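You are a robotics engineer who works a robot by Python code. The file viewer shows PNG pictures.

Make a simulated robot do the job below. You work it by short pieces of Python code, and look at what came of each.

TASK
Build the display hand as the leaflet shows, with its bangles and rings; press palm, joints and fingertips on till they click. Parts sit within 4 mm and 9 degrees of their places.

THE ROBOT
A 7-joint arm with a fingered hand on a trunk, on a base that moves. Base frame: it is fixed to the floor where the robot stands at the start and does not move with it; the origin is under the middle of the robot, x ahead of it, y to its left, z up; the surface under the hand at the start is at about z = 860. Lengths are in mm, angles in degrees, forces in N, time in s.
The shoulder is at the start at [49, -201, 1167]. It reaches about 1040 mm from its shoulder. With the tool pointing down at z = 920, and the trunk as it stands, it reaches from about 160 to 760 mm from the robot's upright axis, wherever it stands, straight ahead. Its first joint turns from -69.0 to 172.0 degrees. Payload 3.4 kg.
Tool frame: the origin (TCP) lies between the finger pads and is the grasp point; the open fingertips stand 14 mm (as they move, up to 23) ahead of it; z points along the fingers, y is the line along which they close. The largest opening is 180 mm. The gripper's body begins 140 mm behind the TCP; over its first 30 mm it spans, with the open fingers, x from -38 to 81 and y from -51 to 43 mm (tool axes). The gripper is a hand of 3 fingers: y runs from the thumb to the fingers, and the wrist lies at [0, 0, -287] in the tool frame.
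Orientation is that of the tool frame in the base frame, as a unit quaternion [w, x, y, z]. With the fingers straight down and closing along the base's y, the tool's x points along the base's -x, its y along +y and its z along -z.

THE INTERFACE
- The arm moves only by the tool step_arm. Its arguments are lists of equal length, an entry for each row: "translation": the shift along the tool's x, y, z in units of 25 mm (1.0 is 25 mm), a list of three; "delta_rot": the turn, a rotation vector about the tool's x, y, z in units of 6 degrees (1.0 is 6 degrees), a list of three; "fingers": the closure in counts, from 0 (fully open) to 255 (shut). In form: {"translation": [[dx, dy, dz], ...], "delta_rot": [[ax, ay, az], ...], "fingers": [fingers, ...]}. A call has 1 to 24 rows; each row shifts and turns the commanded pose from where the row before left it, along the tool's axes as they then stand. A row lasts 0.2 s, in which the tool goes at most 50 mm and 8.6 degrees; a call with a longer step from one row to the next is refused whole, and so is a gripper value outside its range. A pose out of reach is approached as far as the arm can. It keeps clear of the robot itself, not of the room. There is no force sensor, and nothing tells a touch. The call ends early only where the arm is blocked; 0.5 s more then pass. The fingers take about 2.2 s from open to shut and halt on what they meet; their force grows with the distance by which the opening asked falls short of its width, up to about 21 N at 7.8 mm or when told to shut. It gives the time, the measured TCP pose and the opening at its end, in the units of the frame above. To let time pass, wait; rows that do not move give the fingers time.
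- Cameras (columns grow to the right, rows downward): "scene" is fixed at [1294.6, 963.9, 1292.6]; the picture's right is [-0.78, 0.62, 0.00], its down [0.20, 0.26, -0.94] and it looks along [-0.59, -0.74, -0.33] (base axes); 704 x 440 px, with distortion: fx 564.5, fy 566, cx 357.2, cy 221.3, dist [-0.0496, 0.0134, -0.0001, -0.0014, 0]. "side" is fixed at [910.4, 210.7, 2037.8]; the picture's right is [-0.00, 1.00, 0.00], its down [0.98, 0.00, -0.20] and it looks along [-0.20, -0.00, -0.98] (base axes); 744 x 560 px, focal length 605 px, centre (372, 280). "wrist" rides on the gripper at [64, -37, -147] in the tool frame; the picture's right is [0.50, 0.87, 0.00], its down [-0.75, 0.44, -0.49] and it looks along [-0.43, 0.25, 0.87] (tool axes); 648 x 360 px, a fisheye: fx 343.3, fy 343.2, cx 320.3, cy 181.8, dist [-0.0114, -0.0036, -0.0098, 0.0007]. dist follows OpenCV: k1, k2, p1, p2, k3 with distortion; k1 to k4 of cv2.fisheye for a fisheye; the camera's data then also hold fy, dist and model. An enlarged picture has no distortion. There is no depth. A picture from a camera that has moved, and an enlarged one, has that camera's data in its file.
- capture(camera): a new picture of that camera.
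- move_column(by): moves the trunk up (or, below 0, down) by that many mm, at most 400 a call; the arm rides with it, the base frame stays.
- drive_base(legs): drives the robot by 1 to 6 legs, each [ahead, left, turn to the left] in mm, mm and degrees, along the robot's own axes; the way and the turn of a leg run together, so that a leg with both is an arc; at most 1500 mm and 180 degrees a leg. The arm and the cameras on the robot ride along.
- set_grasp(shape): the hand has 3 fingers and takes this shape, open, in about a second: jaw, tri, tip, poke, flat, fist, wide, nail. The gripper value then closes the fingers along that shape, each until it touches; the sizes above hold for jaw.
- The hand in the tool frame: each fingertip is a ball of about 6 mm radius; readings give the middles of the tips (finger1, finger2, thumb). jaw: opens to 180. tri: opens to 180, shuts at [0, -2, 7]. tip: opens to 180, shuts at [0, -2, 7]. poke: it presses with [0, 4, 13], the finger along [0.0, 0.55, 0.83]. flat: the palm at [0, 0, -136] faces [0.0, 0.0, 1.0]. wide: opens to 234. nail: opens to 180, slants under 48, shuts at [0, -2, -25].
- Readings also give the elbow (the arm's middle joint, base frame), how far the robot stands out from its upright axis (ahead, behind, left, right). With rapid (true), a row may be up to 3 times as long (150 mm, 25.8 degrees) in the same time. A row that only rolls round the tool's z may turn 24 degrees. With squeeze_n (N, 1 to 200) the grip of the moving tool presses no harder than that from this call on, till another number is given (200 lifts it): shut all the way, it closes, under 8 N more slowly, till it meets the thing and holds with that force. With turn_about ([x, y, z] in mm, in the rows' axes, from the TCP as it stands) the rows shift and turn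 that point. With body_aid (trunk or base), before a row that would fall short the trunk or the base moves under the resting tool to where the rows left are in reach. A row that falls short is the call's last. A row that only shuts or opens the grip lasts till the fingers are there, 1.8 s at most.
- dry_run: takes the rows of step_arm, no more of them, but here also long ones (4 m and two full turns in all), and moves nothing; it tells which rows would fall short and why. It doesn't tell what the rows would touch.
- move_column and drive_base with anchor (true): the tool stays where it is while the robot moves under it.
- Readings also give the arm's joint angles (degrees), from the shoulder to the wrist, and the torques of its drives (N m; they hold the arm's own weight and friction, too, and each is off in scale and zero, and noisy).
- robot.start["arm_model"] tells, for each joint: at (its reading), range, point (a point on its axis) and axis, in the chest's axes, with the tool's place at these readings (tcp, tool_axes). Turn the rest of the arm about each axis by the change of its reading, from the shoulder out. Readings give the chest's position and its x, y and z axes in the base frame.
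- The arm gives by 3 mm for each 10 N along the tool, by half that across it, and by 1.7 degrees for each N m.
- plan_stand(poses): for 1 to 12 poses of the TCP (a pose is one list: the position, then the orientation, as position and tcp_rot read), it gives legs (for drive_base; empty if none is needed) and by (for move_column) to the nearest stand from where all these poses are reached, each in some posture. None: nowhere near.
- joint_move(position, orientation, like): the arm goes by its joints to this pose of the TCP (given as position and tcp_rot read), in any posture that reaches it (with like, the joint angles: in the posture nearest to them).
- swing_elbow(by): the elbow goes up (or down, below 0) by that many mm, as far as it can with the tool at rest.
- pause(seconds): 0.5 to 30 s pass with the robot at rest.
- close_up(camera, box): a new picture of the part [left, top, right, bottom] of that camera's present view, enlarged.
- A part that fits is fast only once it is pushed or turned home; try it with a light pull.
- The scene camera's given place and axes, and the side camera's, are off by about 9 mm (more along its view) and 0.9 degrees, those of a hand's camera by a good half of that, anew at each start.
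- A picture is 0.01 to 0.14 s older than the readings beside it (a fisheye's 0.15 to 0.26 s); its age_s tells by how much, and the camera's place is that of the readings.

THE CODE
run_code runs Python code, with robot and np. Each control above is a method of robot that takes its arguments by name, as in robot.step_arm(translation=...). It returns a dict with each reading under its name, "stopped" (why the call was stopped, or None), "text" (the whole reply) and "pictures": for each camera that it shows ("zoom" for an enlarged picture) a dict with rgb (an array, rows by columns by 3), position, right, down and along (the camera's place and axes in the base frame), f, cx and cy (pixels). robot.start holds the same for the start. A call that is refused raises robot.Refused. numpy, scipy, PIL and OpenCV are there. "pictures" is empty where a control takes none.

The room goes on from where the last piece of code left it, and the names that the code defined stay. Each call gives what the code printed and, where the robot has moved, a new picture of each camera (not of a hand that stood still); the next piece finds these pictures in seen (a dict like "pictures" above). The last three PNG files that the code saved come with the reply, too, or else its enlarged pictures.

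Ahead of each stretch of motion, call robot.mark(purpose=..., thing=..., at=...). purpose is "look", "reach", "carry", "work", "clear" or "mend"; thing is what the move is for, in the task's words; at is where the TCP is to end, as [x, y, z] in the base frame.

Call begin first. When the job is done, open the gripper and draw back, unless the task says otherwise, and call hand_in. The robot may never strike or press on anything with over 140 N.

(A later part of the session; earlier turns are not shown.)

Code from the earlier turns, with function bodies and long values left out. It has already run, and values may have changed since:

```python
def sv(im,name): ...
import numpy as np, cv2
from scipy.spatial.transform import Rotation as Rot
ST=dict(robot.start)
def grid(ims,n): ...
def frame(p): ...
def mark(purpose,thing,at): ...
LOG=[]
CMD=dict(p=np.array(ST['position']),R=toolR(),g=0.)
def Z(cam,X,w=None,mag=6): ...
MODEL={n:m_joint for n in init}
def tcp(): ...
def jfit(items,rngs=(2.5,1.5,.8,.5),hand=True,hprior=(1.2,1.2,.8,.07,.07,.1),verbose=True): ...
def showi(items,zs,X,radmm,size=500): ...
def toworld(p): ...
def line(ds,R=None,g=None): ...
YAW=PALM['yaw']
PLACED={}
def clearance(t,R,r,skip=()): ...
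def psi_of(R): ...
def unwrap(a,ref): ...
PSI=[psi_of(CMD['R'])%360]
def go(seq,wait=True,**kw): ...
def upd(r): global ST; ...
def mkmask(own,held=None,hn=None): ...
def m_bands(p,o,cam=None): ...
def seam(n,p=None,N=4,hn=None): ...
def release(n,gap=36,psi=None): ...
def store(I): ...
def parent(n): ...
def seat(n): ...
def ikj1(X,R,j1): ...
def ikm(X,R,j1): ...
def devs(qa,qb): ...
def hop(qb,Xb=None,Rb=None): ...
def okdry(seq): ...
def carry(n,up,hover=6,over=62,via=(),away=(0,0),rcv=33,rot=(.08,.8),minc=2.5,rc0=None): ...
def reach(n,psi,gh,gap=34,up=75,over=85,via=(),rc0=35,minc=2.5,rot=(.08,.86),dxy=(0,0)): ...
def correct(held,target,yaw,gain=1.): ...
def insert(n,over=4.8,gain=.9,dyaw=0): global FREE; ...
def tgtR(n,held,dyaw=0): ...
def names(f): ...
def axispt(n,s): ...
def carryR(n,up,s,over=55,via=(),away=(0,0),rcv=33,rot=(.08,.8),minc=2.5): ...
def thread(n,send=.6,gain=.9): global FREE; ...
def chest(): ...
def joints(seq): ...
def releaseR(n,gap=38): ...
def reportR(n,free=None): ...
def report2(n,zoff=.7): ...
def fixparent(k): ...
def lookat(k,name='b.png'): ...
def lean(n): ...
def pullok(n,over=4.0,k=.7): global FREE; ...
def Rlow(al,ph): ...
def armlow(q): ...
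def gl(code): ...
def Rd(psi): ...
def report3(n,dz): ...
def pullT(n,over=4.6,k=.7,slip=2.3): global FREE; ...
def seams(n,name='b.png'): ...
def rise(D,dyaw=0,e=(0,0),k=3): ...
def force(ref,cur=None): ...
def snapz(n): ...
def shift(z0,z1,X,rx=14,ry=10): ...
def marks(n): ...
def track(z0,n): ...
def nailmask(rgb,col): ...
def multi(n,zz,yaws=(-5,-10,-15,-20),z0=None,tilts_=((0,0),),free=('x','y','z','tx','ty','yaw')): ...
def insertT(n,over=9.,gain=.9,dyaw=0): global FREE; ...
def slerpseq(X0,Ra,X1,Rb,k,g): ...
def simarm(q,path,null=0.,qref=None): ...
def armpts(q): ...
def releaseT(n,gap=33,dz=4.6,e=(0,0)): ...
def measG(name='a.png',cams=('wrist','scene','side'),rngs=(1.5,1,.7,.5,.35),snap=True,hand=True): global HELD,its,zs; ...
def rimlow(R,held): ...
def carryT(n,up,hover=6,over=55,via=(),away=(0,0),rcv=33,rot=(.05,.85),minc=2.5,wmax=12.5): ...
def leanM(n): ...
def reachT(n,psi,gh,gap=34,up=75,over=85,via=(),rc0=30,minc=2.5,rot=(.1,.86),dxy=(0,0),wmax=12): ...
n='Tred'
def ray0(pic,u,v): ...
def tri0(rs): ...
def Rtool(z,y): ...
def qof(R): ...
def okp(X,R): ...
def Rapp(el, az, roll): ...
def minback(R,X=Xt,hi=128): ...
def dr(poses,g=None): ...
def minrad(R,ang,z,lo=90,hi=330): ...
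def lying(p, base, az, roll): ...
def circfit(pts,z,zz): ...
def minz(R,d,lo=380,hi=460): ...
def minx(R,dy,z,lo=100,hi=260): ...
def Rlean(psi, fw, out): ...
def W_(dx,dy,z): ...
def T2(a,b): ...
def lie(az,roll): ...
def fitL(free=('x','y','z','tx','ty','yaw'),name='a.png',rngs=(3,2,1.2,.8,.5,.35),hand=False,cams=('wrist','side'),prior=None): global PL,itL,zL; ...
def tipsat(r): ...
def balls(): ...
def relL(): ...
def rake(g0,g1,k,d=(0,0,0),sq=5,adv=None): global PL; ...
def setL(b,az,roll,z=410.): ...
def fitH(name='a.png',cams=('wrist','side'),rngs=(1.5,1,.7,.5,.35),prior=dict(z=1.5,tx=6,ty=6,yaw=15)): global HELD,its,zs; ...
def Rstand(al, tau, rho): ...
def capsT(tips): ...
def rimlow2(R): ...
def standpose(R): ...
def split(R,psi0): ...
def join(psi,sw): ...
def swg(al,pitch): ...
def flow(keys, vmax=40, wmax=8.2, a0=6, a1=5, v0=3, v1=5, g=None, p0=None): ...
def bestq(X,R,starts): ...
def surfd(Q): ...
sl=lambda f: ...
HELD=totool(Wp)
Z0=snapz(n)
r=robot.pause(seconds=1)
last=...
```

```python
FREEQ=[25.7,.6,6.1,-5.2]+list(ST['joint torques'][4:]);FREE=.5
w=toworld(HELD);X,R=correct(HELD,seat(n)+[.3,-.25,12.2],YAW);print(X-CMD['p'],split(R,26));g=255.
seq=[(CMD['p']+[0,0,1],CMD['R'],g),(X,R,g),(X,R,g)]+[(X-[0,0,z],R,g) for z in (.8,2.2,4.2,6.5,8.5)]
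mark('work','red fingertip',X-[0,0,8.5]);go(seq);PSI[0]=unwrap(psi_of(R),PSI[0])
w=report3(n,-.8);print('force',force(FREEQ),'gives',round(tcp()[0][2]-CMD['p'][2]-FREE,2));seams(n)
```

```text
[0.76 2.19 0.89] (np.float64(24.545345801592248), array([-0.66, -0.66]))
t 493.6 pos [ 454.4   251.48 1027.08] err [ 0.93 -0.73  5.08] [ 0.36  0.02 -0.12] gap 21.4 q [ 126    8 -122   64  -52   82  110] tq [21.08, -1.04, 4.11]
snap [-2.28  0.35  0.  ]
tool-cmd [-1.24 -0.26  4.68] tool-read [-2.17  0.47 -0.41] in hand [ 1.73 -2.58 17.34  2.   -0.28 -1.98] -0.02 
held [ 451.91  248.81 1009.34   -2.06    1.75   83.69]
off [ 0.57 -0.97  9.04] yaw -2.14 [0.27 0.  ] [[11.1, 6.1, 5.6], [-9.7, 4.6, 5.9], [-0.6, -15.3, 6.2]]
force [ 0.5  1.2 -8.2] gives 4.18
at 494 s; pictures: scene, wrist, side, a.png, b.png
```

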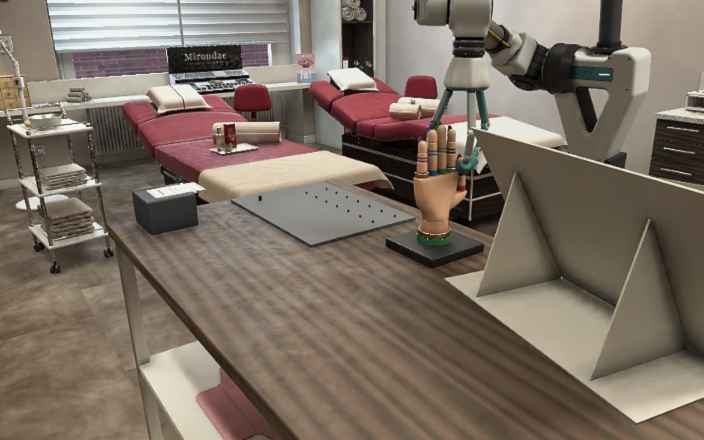

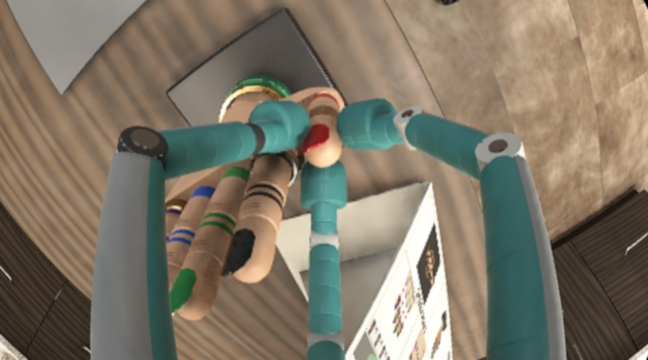

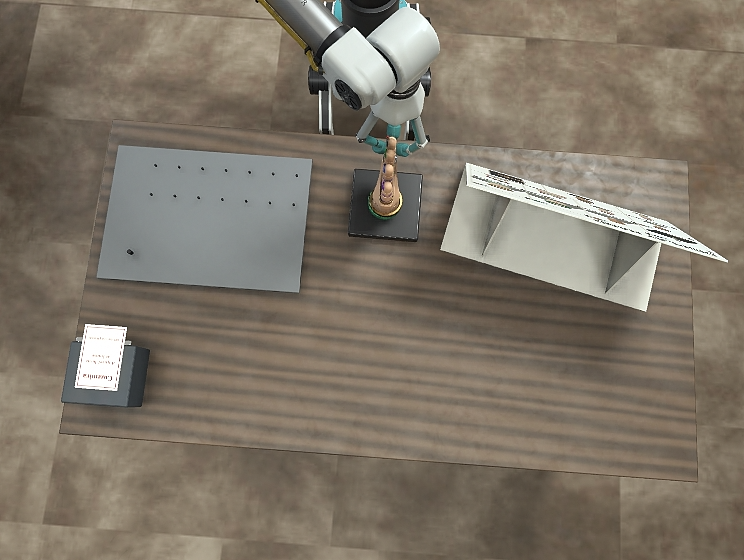

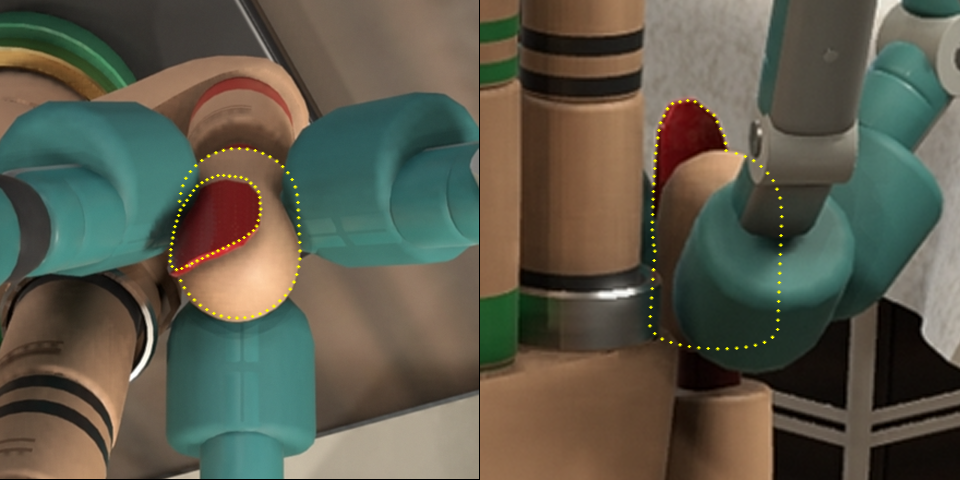

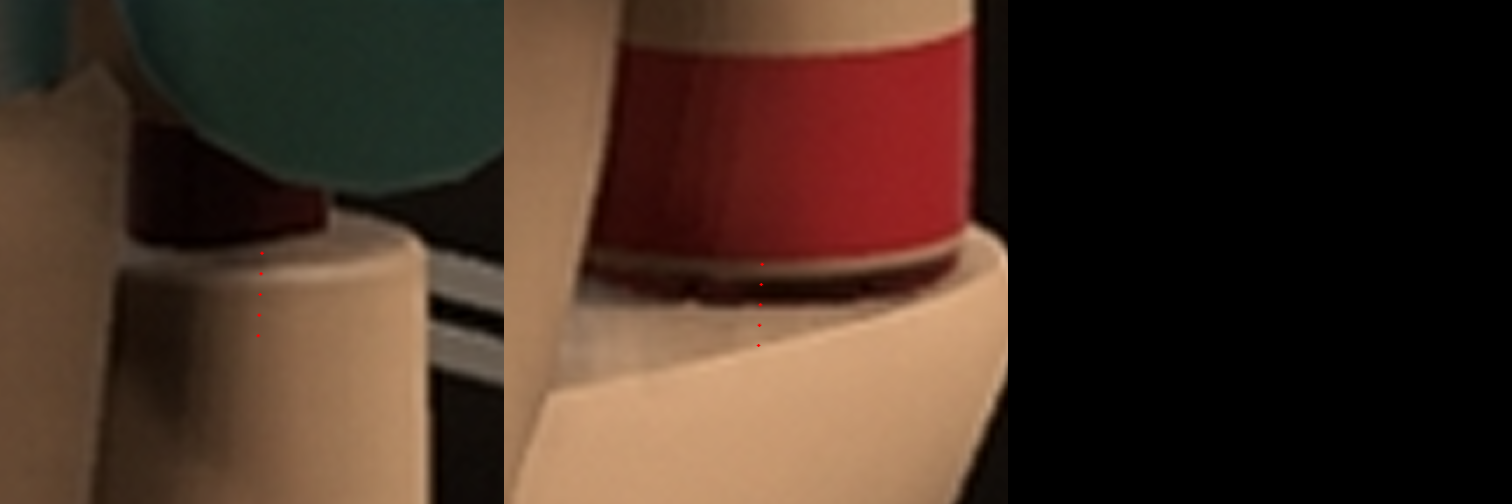

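```python
w=toworld(HELD);X,R=correct(HELD,seat(n)+[.2,-.1,9.04],YAW+.7);X[2]=CMD['p'][2];print(X-CMD['p'],split(R,26));g=255.
Rh=Rot.from_rotvec(.5*Rot.from_matrix(R@CMD['R'].T).as_rotvec()).as_matrix()@CMD['R']
seq=[(CMD['p']+[0,0,2],CMD['R'],g),((X+CMD['p'])/2+[0,0,3.2],Rh,g),(X+[0,0,3.2],R,g),(X+[0,0,3],R,g),(X+[0,0,1.5],R,g),(X-[0,0,.3],R,g),(X-[0,0,2],R,g),(X-[0,0,3],R,g)]
mark('work','red fingertip',X-[0,0,3]);go(seq);PSI[0]=unwrap(psi_of(R),PSI[0])
w=report3(n,0);print('force',force(FREEQ),'gives',round(tcp()[0][2]-CMD['p'][2]-FREE,2));seams(n)
```

```text
[-1.02  0.23  0.  ] (np.float64(27.367446007653257), array([ 1.52, -2.33]))
t 496.0 pos [ 452.86  253.29 1026.44] err [0.41 0.85 7.44] [ 0.47  0.   -0.16] gap 21.1 q [ 126   10 -121   67  -53   79  109] tq [18.61, -0.65, 3.03]
snap [-1.85 -0.54  0.  ]
tool-cmd [-1.1   0.78  6.7 ] tool-read [-1.5  -0.06 -0.74] in hand [ 2.03 -3.07 16.78  3.1   4.68 -0.95] -0.31 
held [ 451.64  250.16 1008.8    -4.84    1.19   87.4 ]
off [0.29 0.38 8.49] yaw 1.56 [-0.13  1.86] [[10.9, 6.2, 6.0], [-9.7, 4.6, 5.9], [-0.6, -15.3, 6.2]]
force [ -0.7   0.2 -11.7] gives 6.2
at 496 s; pictures: scene, wrist, side, a.png, b.png
```

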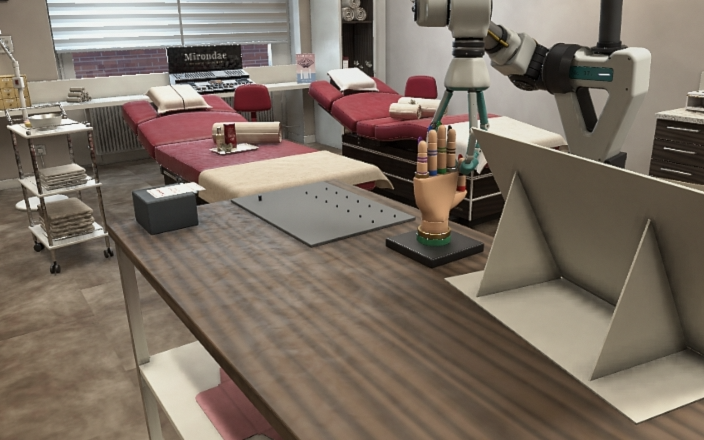

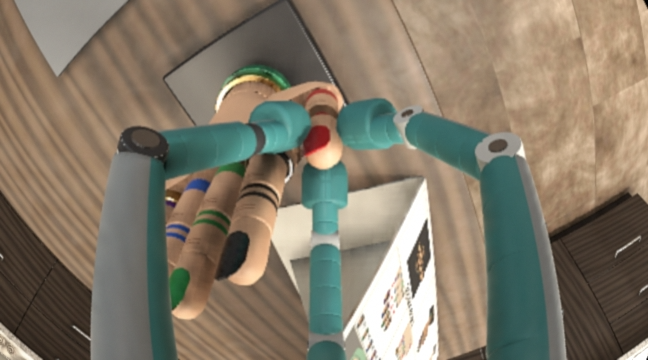

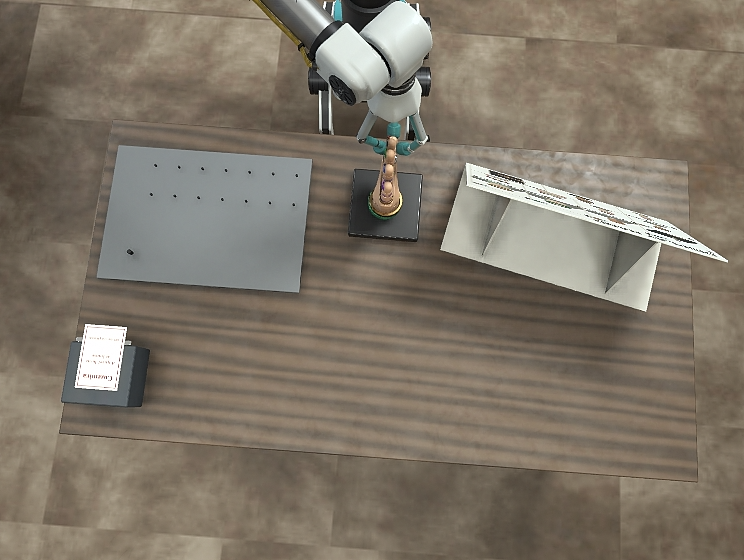

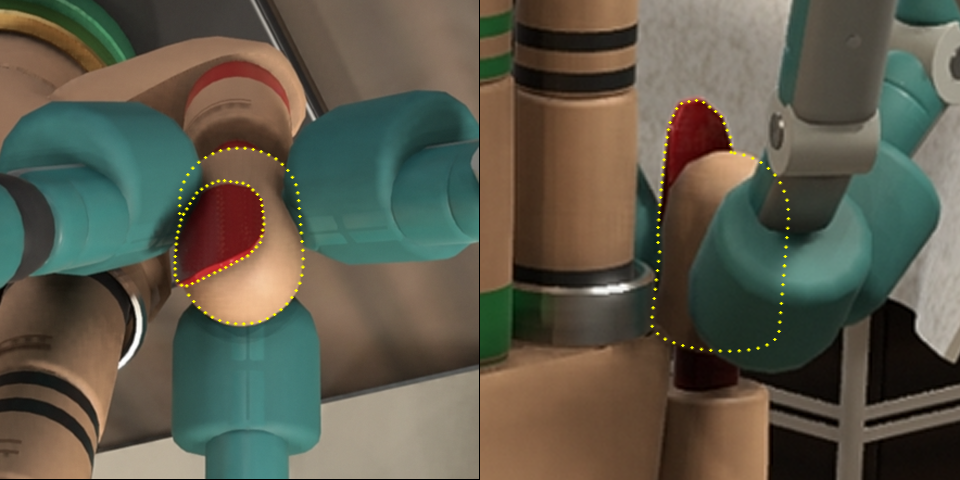

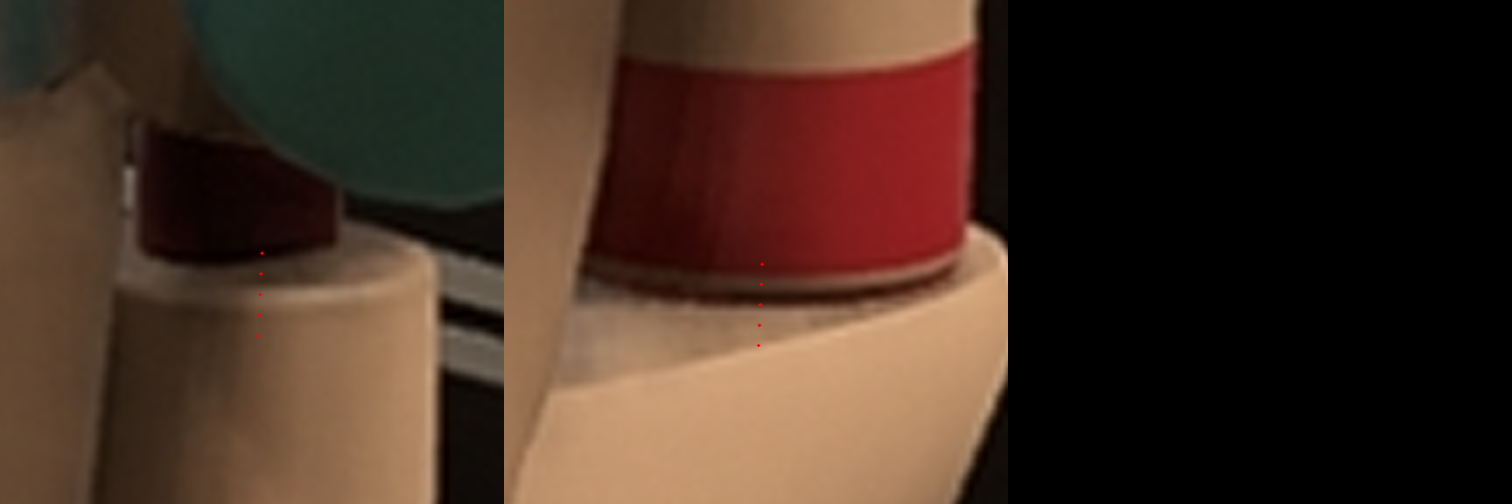

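```python
mark('mend','red fingertip',tcp()[0]+[0,0,4]);go(line([[0,0,2.5],[0,0,5.5],[0,0,8.3],[0,0,9.7]]))
w=report3(n,1.3);print('force',force(FREEQ),'gives',round(tcp()[0][2]-CMD['p'][2]-FREE,2))
c=seat(n)+[0,0,8];zz=[Z('wrist',c,w=108),Z('scene',c)]
ip=jfit([dict(n='Pred',m=MODEL['Pred'],p=dict(PLACED['Pred']),free=['x','y','z','tx','ty','yaw'],zs=zz,mask=mkmask('Pred',HELD,n),prior=dict(x=.3,y=.3,tx=2,ty=2,yaw=4))],rngs=(1.2,.8,.5,.35),hand=False)
cP,RP=frame(ip[0]['p']);print('peg top',cP+RP[:,2]*(ip[0]['p']['h']+9)-seat(n))
sv(grid(showi(ip,zz,c+[0,0,-6],24,600),2),'b.png')
```

```text
t 497.7 pos [ 452.84  253.12 1030.38] err [0.39 0.68 1.68] [ 0.4   0.17 -0.24] gap 20.9 q [ 126   10 -120   67  -53   79  109] tq [25.07, -0.11, 6.37]
snap [-2.88 -1.23  0.  ]
tool-cmd [-1.85  0.05  0.82] tool-read [-2.25 -0.63 -0.86] in hand [ 2.19 -2.69 17.45  5.11  2.64 -2.9 ] -0.25 
held [ 450.53  249.7  1011.96   -2.8     3.32   85.48]
off [-0.81 -0.08 11.65] yaw -0.36 [-0.79  1.04] [[10.9, 6.2, 6.0], [-9.7, 4.6, 5.9], [-0.6, -15.3, 6.2]]
force [ 0.1  1.2 -1. ] gives 0.32
  Pred {'x': 451.76, 'y': 249.12, 'z': 970.95, 'tx': -1.14, 'ty': -0.45, 'yaw': 84.64} ['wr 47/121 0.04', 'sc 53/102 0.03']
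peg top [0.11 0.09 9.03]
at 498 s; pictures: scene, wrist, side, a.png, b.png
```

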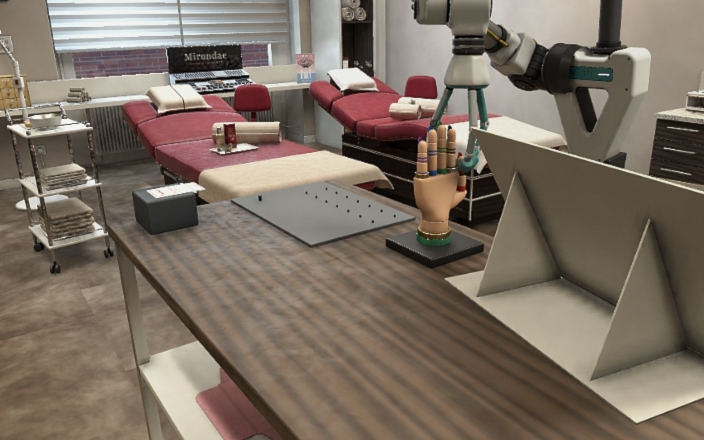

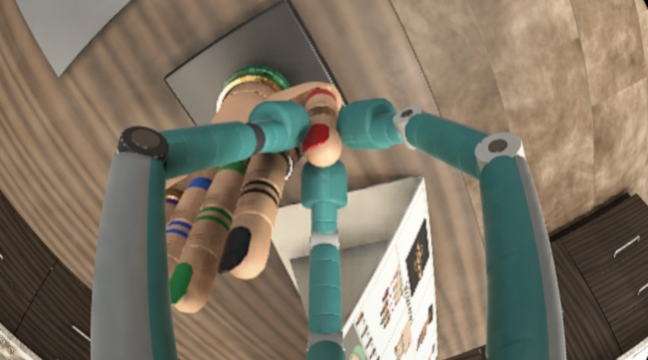

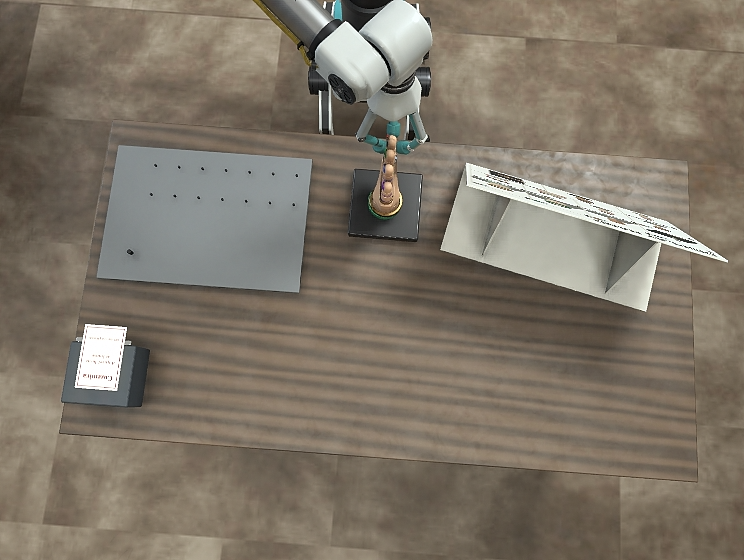

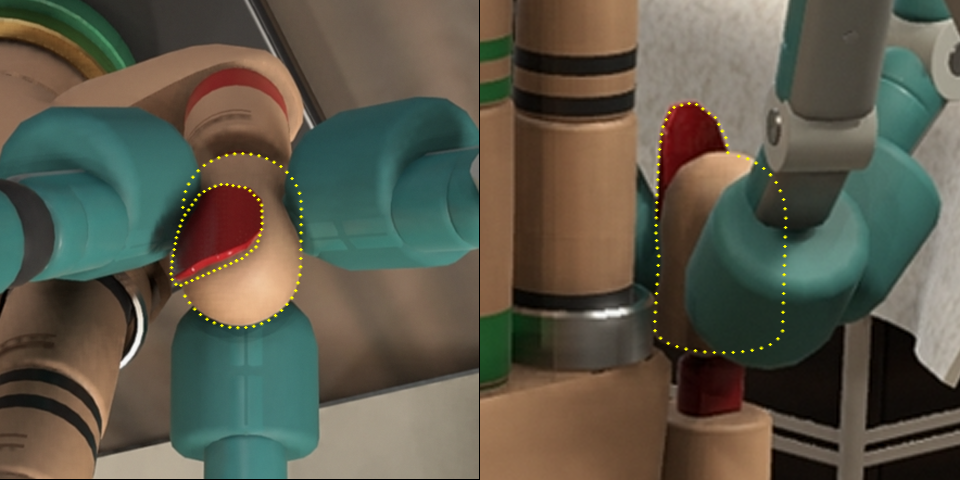

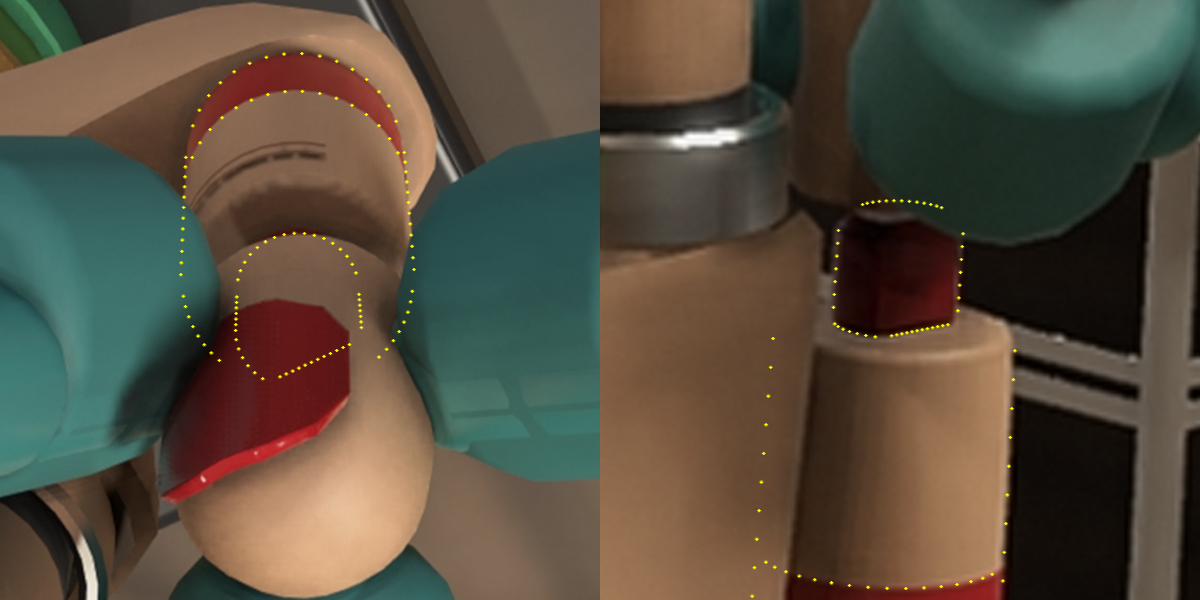

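```python
TG=np.array([.3,-.25,0])
X,R=correct(HELD,seat(n)+TG+[0,0,11.],YAW);print(X-CMD['p'],split(R,26));g=255.
sl=lambda f:Rot.from_rotvec(f*Rot.from_matrix(R@CMD['R'].T).as_rotvec()).as_matrix()@CMD['R']
print(clearance(X+[-1.5,0,0],R,13.,[n]),clearance(X+[-1.5,0,-13],R,13.,[n]))
seq=[(CMD['p']*.6+X*.4+[0,0,3],sl(.4),g),(CMD['p']*.15+X*.85+[0,0,5],sl(.85),g),(X+[0,0,5],R,g),(X+[0,0,2.5],R,g),(X+[0,0,.3],R,g),(X-[0,0,.3],R,g)]
mark('mend','red fingertip',X);go(seq);PSI[0]=unwrap(psi_of(R),PSI[0])
w=report3(n,0)
```

```text
[ 0.08 -1.04 -0.56] (np.float64(27.715998757261275), array([ 4.35, -5.63]))
{'Pblack': (9.2, 3.8), 'Pred': (7.3, 6.1), 'Rsilver': (6.1, 0.6)} {'Pblack': (9.5, 4.8), 'Pred': (0.6, -0.1), 'Rsilver': (6.4, 1.5)}
t 499.6 pos [ 452.26  251.32 1029.74] err [-0.27 -0.08  1.9 ] [ 0.15 -0.06 -0.05] gap 20.1 q [ 128   13 -121   73  -54   73  110] tq [24.43, -0.45, 6.69]
snap [-2.21 -0.47  0.  ]
tool-cmd [-1.79  0.12  0.83] tool-read [-1.52  0.21 -1.06] in hand [ 1.94 -2.46 17.45  3.9   0.69 -2.08] -0.38 
held [ 451.9   249.86 1011.07    1.69   -1.49   86.79]
off [ 0.56  0.07 10.76] yaw 0.95 [-0.38  0.3 ] [[10.9, 6.2, 6.0], [-9.7, 4.6, 5.9], [-0.6, -15.3, 6.2]]
at 500 s; pictures: scene, wrist, side, a.png
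```

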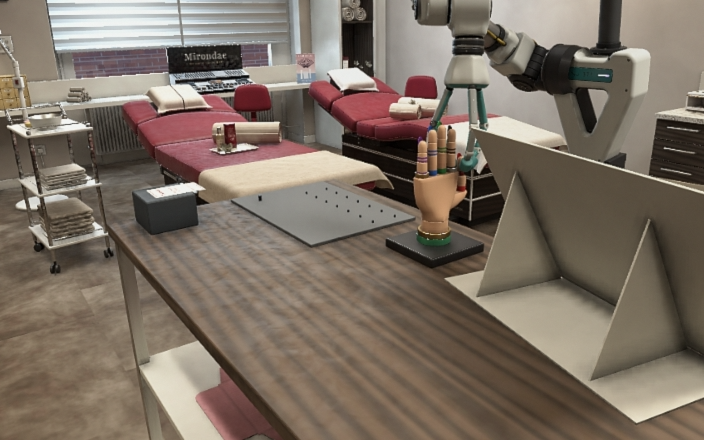

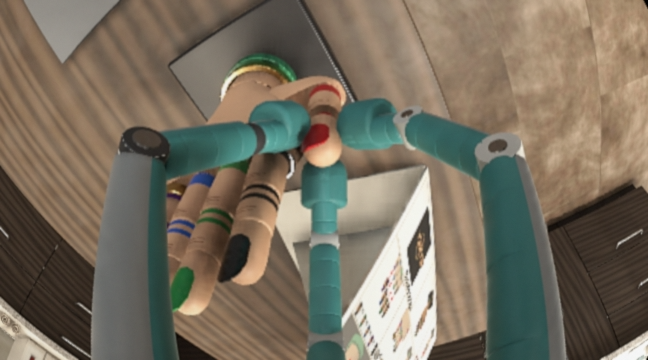

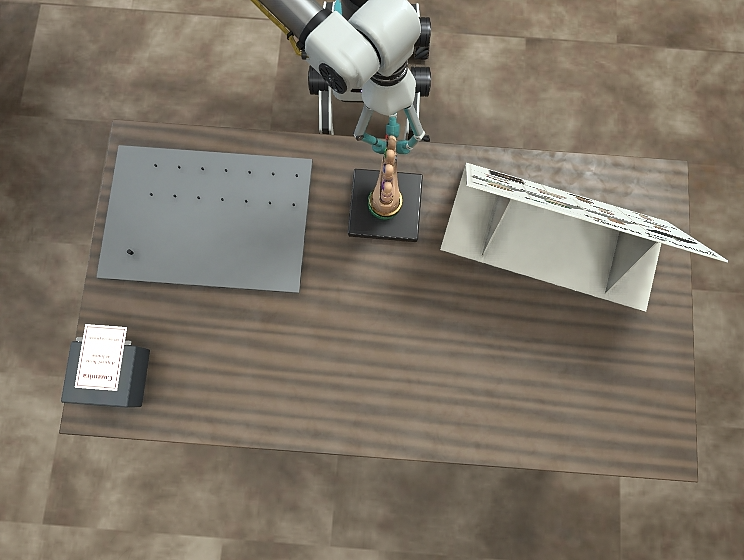

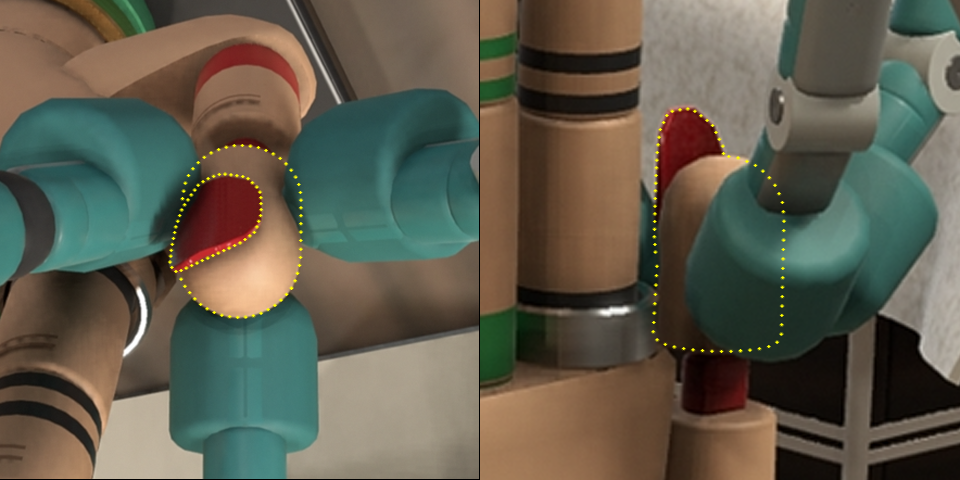

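```python
R=Rot.from_rotvec(np.radians([-1.,.9,-.6])).as_matrix()@CMD['R'];t,Rn=tcp();c0=frame(HELD)[0]
d=np.array([-.3,-.4,0])-((R@CMD['R'].T-np.eye(3))@Rn@c0);d[2]=0;X=CMD['p']+d;print(d)
seq=[(X,R,255.)]+[(X-[0,0,z],R,255.) for z in (.8,2.,3.5,5.,6.5)]
mark('work','red fingertip',X-[0,0,6.5]);go(seq);PSI[0]=unwrap(psi_of(R),PSI[0])
w=report3(n,-.5);print('force',force(FREEQ),'gives',round(tcp()[0][2]-CMD['p'][2]-FREE,2));seams(n)
```

```text
[-0.   -0.08  0.  ]
t 501.7 pos [ 451.94  251.51 1024.2 ] err [-0.59  0.19  2.86] [ 0.41 -0.26 -0.03] gap 21.0 q [ 128   12 -122   72  -54   74  110] tq [23.46, -0.26, 5.69]
snap [-0.85 -0.3   0.  ]
tool-cmd [-1.32  0.17  2.48] tool-read [-0.73 -0.03 -0.37] in hand [ 1.77 -2.85 16.7   2.45  1.54 -1.95] -0.47 
held [ 452.39  249.25 1006.98    0.03   -2.21   86.28]
off [ 1.05 -0.53  6.68] yaw 0.44 [-0.01  0.03] [[10.9, 6.2, 6.0], [-9.7, 4.6, 5.9], [-0.6, -15.3, 6.2]]
force [-0.3  1.1 -3.6] gives 1.98
at 502 s; pictures: scene, wrist, side, a.png, b.png
```

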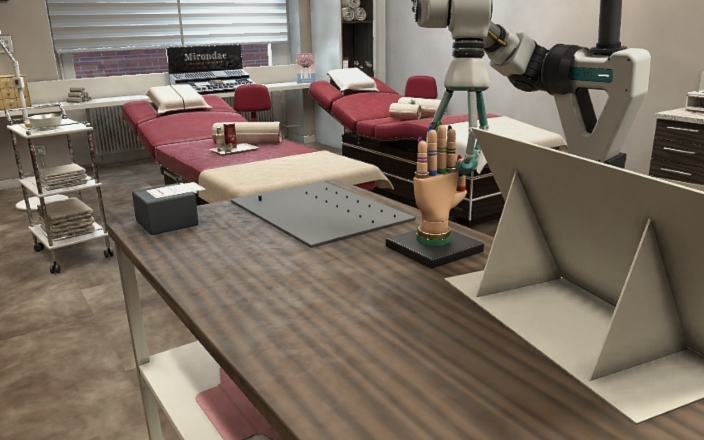

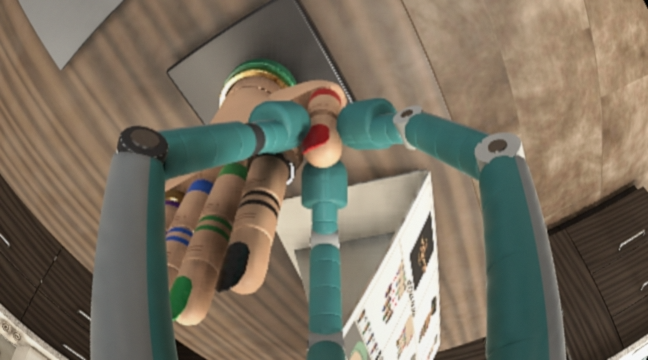

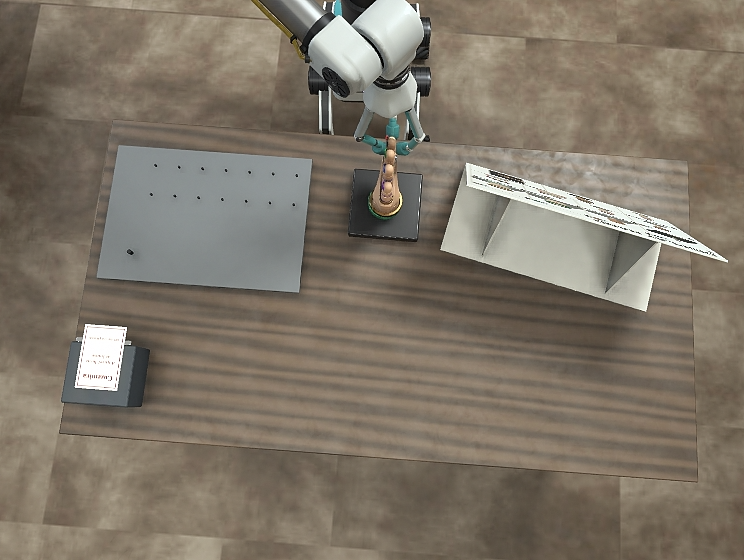

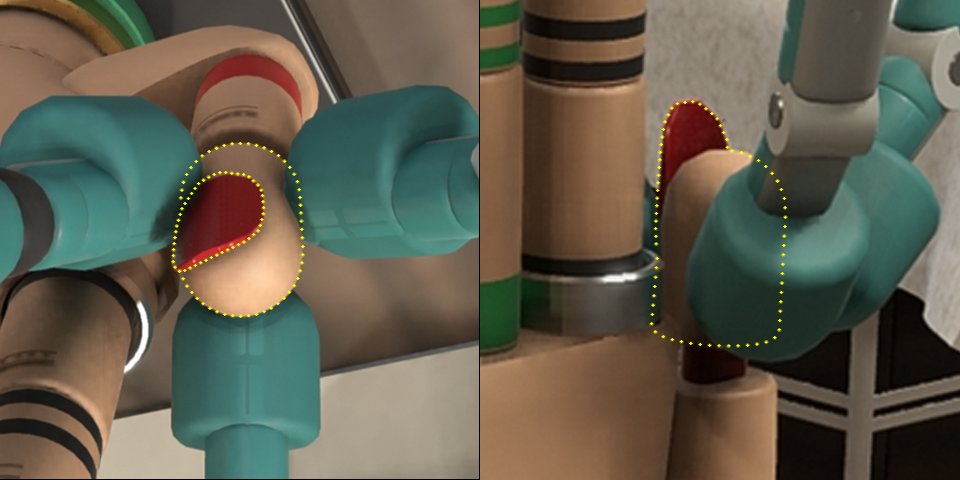

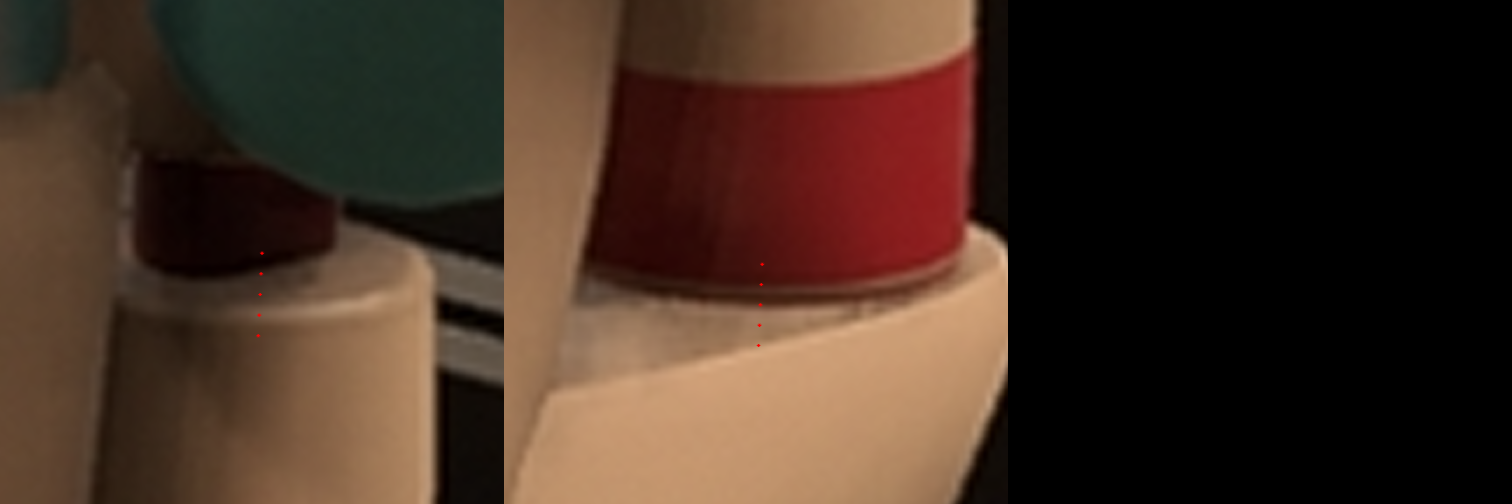

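```python
R=Rot.from_rotvec(np.radians([0,1.8,0])).as_matrix()@CMD['R'];t,Rn=tcp();c0=frame(HELD)[0]
d=np.array([-.6,.25,0])-((R@CMD['R'].T-np.eye(3))@Rn@c0);d[2]=0;X=CMD['p']+d;print(d)
seq=[(X-[0,0,z],R,255.) for z in (.5,1.8,3.4,5.)]
mark('work','red fingertip',X-[0,0,5]);go(seq)
w=report3(n,-.5);print('force',force(FREEQ),'gives',round(tcp()[0][2]-CMD['p'][2]-FREE,2));seams(n)
```

```text
[-0.07  0.25  0.  ]
t 503.3 pos [ 452.46  251.81 1021.05] err [-0.    0.24  4.71] [ 0.26  0.   -0.1 ] gap 21.7 q [ 127   12 -121   70  -53   76  109] tq [20.47, -1.53, 4.27]
snap [-1.89 -0.12  0.  ]
tool-cmd [-1.49  0.4   4.33] tool-read [-1.49  0.16 -0.38] in hand [ 1.66 -3.07 15.99  1.97  2.03 -2.15] -0.46 
held [ 451.71  249.5  1004.51   -0.64   -0.62   86.09]
off [ 0.36 -0.28  4.21] yaw 0.25 [-0.39  0.39] [[10.5, 4.8, 5.7], [-9.7, 4.6, 5.9], [-0.6, -15.3, 6.2]]
force [ 0.1  2.2 -9. ] gives 3.83
at 503 s; pictures: scene, wrist, side, a.png, b.png
```

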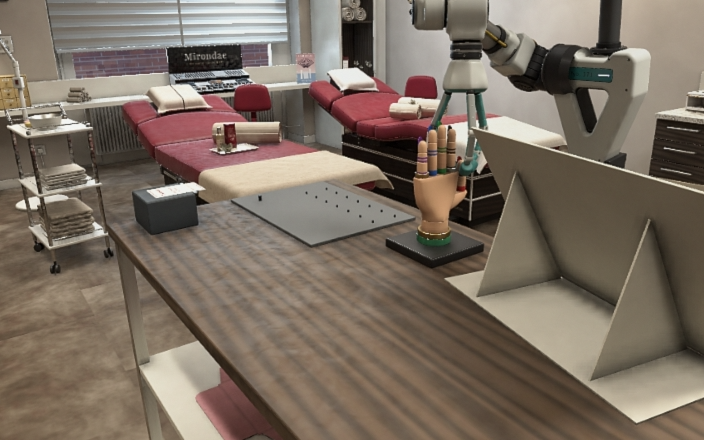

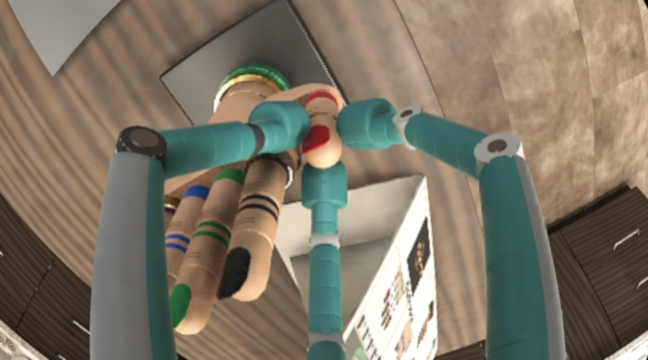

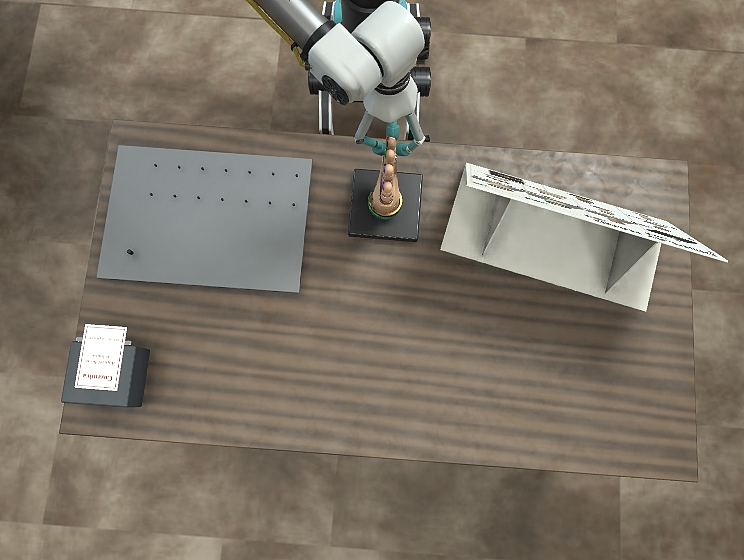

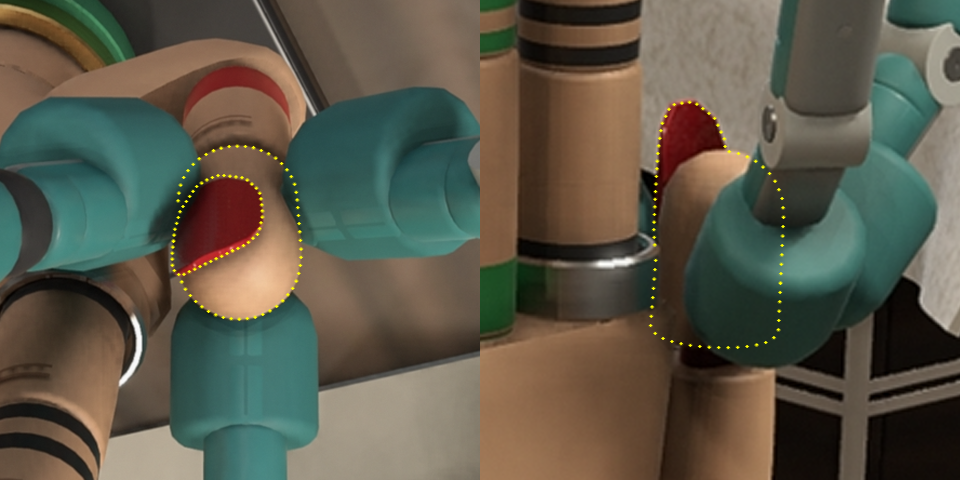

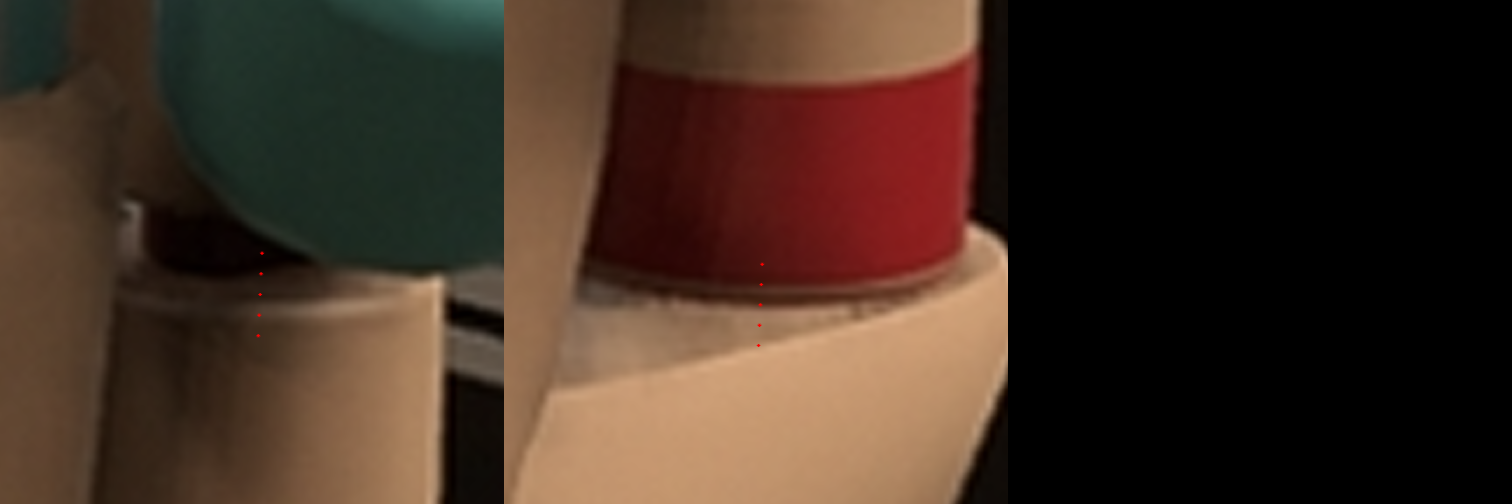

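```python
seq=line([[0,0,-z] for z in (0,1.5,3.5,5.8,8,9.5)])
mark('work','red fingertip',tcp()[0]-[0,0,5]);go(seq,squeeze_n=20)
w=report3(n,-.8);print('force',force(FREEQ),'gives',round(tcp()[0][2]-CMD['p'][2]-FREE,2));seams(n);Z5=track(Z0,n)
```

```text
t 505.2 pos [ 452.58  251.21 1015.83] err [ 0.12 -0.36  8.99] [ 0.5  -0.18 -0.09] gap 22.1 q [ 126   12 -122   70  -53   75  109] tq [15.35, -2.89, 1.64]
snap [-1.87  0.33  0.  ]
tool-cmd [-1.38  0.46  8.55] tool-read [-1.5   0.82 -0.44] in hand [ 1.43 -2.76 14.74  2.44  0.74 -1.62] -0.33 
held [ 451.86  249.92 1000.49    0.9    -0.38   86.65]
off [0.51 0.14 0.19] yaw 0.81 [-0.19  0.57] [[10.3, 4.9, 5.5], [-8.7, 4.7, 5.0], [0.9, -15.0, 5.6]]
force [  0.9   3.1 -18. ] gives 8.05
{'T': [0.51, -0.18, 0.99], 'P': [0.0, -0.09, 0.99]} force [  0.9   3.1 -18. ]
at 505 s; pictures: scene, wrist, side, a.png, b.png
```

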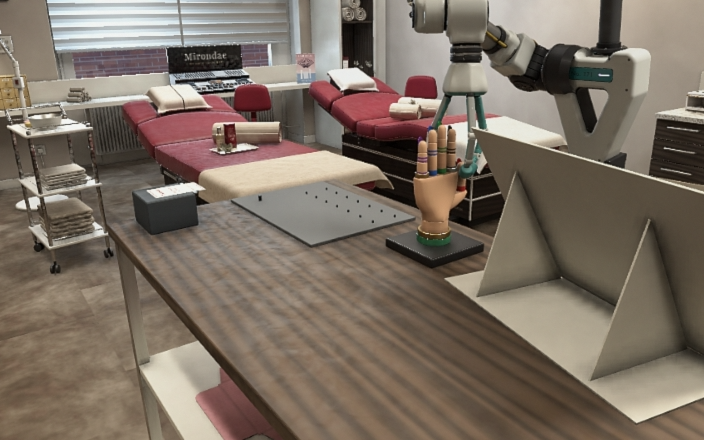

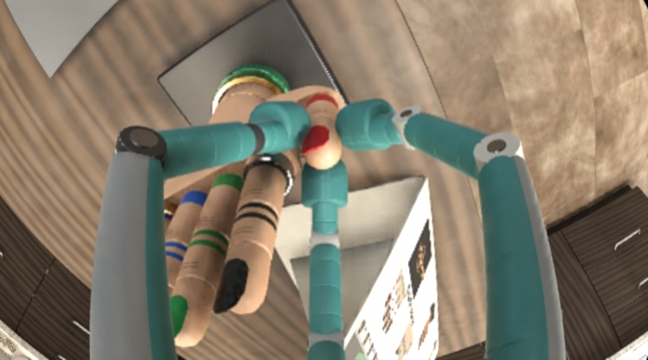

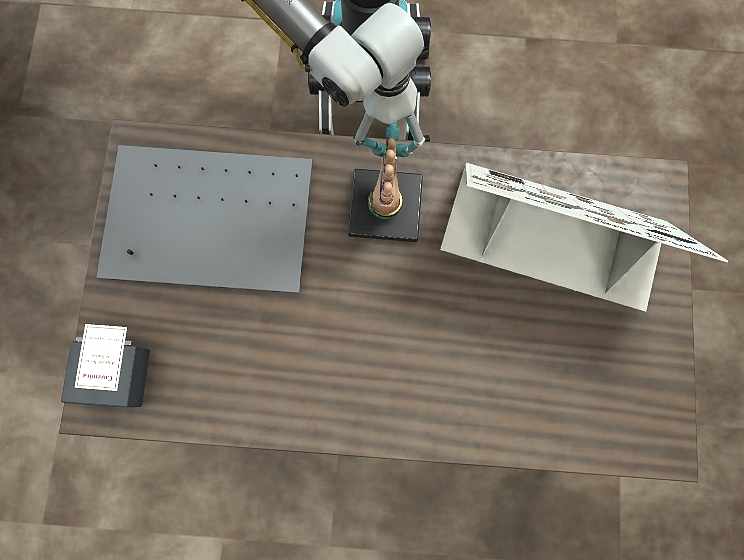

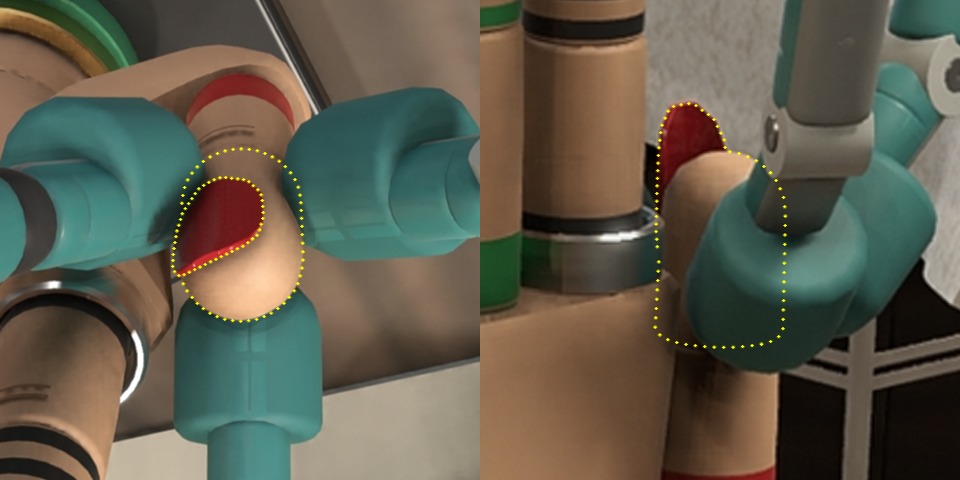

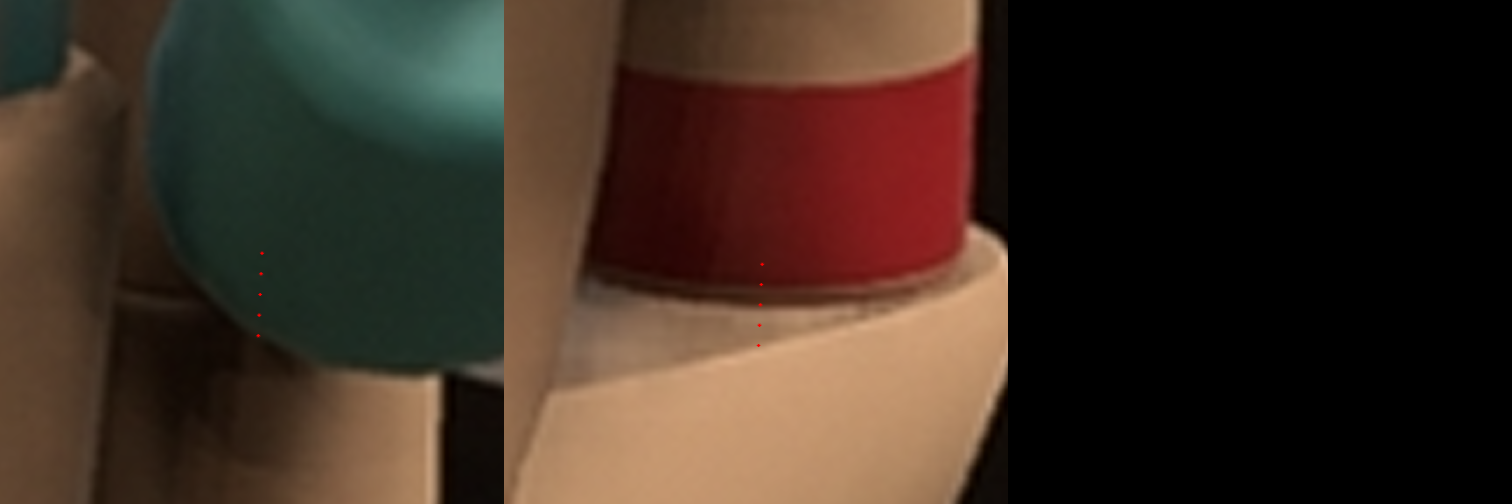

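```python
Zs0=Z('scene',np.array([520,245,900.]),w=117)
mark('work','red fingertip',tcp()[0]-[0,0,1]);go(line([[0,0,-1.8],[0,0,-3.4],[0,0,-4.2]]))
w=report3(n,-.5);print('force',force(FREEQ),'gives',round(tcp()[0][2]-CMD['p'][2]-FREE,2));seams(n);Z6=track(Z5,n)
Zs1=Z('scene',np.array([520,245,900.]),w=117);print('stand',shift(Zs0,Zs1,np.array([545,268,895.]),14,12))
```

```text
t 506.5 pos [ 453.11  252.15 1014.21] err [ 0.66  0.58 11.57] [ 0.45 -0.34 -0.08] gap 22.0 q [ 126   12 -122   70  -53   75  109] tq [13.44, -4.39, 1.14]
snap [-2.24 -0.45  0.  ]
tool-cmd [-1.18  0.59 11.14] tool-read [-1.84  0.01 -0.43] in hand [ 0.52 -2.42 13.2   0.29 -0.71 -2.48] -0.3 
held [ 452.67  250.65 1000.51    2.25   -2.72   85.75]
off [1.33 0.87 0.2 ] yaw -0.09 [0.34 1.15] [[10.0, 5.8, 4.7], [-7.0, 4.9, 4.1], [0.9, -15.0, 5.6]]
force [ -1.4   4.3 -21.2] gives 10.64
{'T': [0.42, -0.18, 0.99], 'P': [-0.08, -0.09, 1.0]} force [ -1.4   4.3 -21.2]
stand [-0.08  0.    0.99]
at 507 s; pictures: scene, wrist, side, a.png, b.png
```

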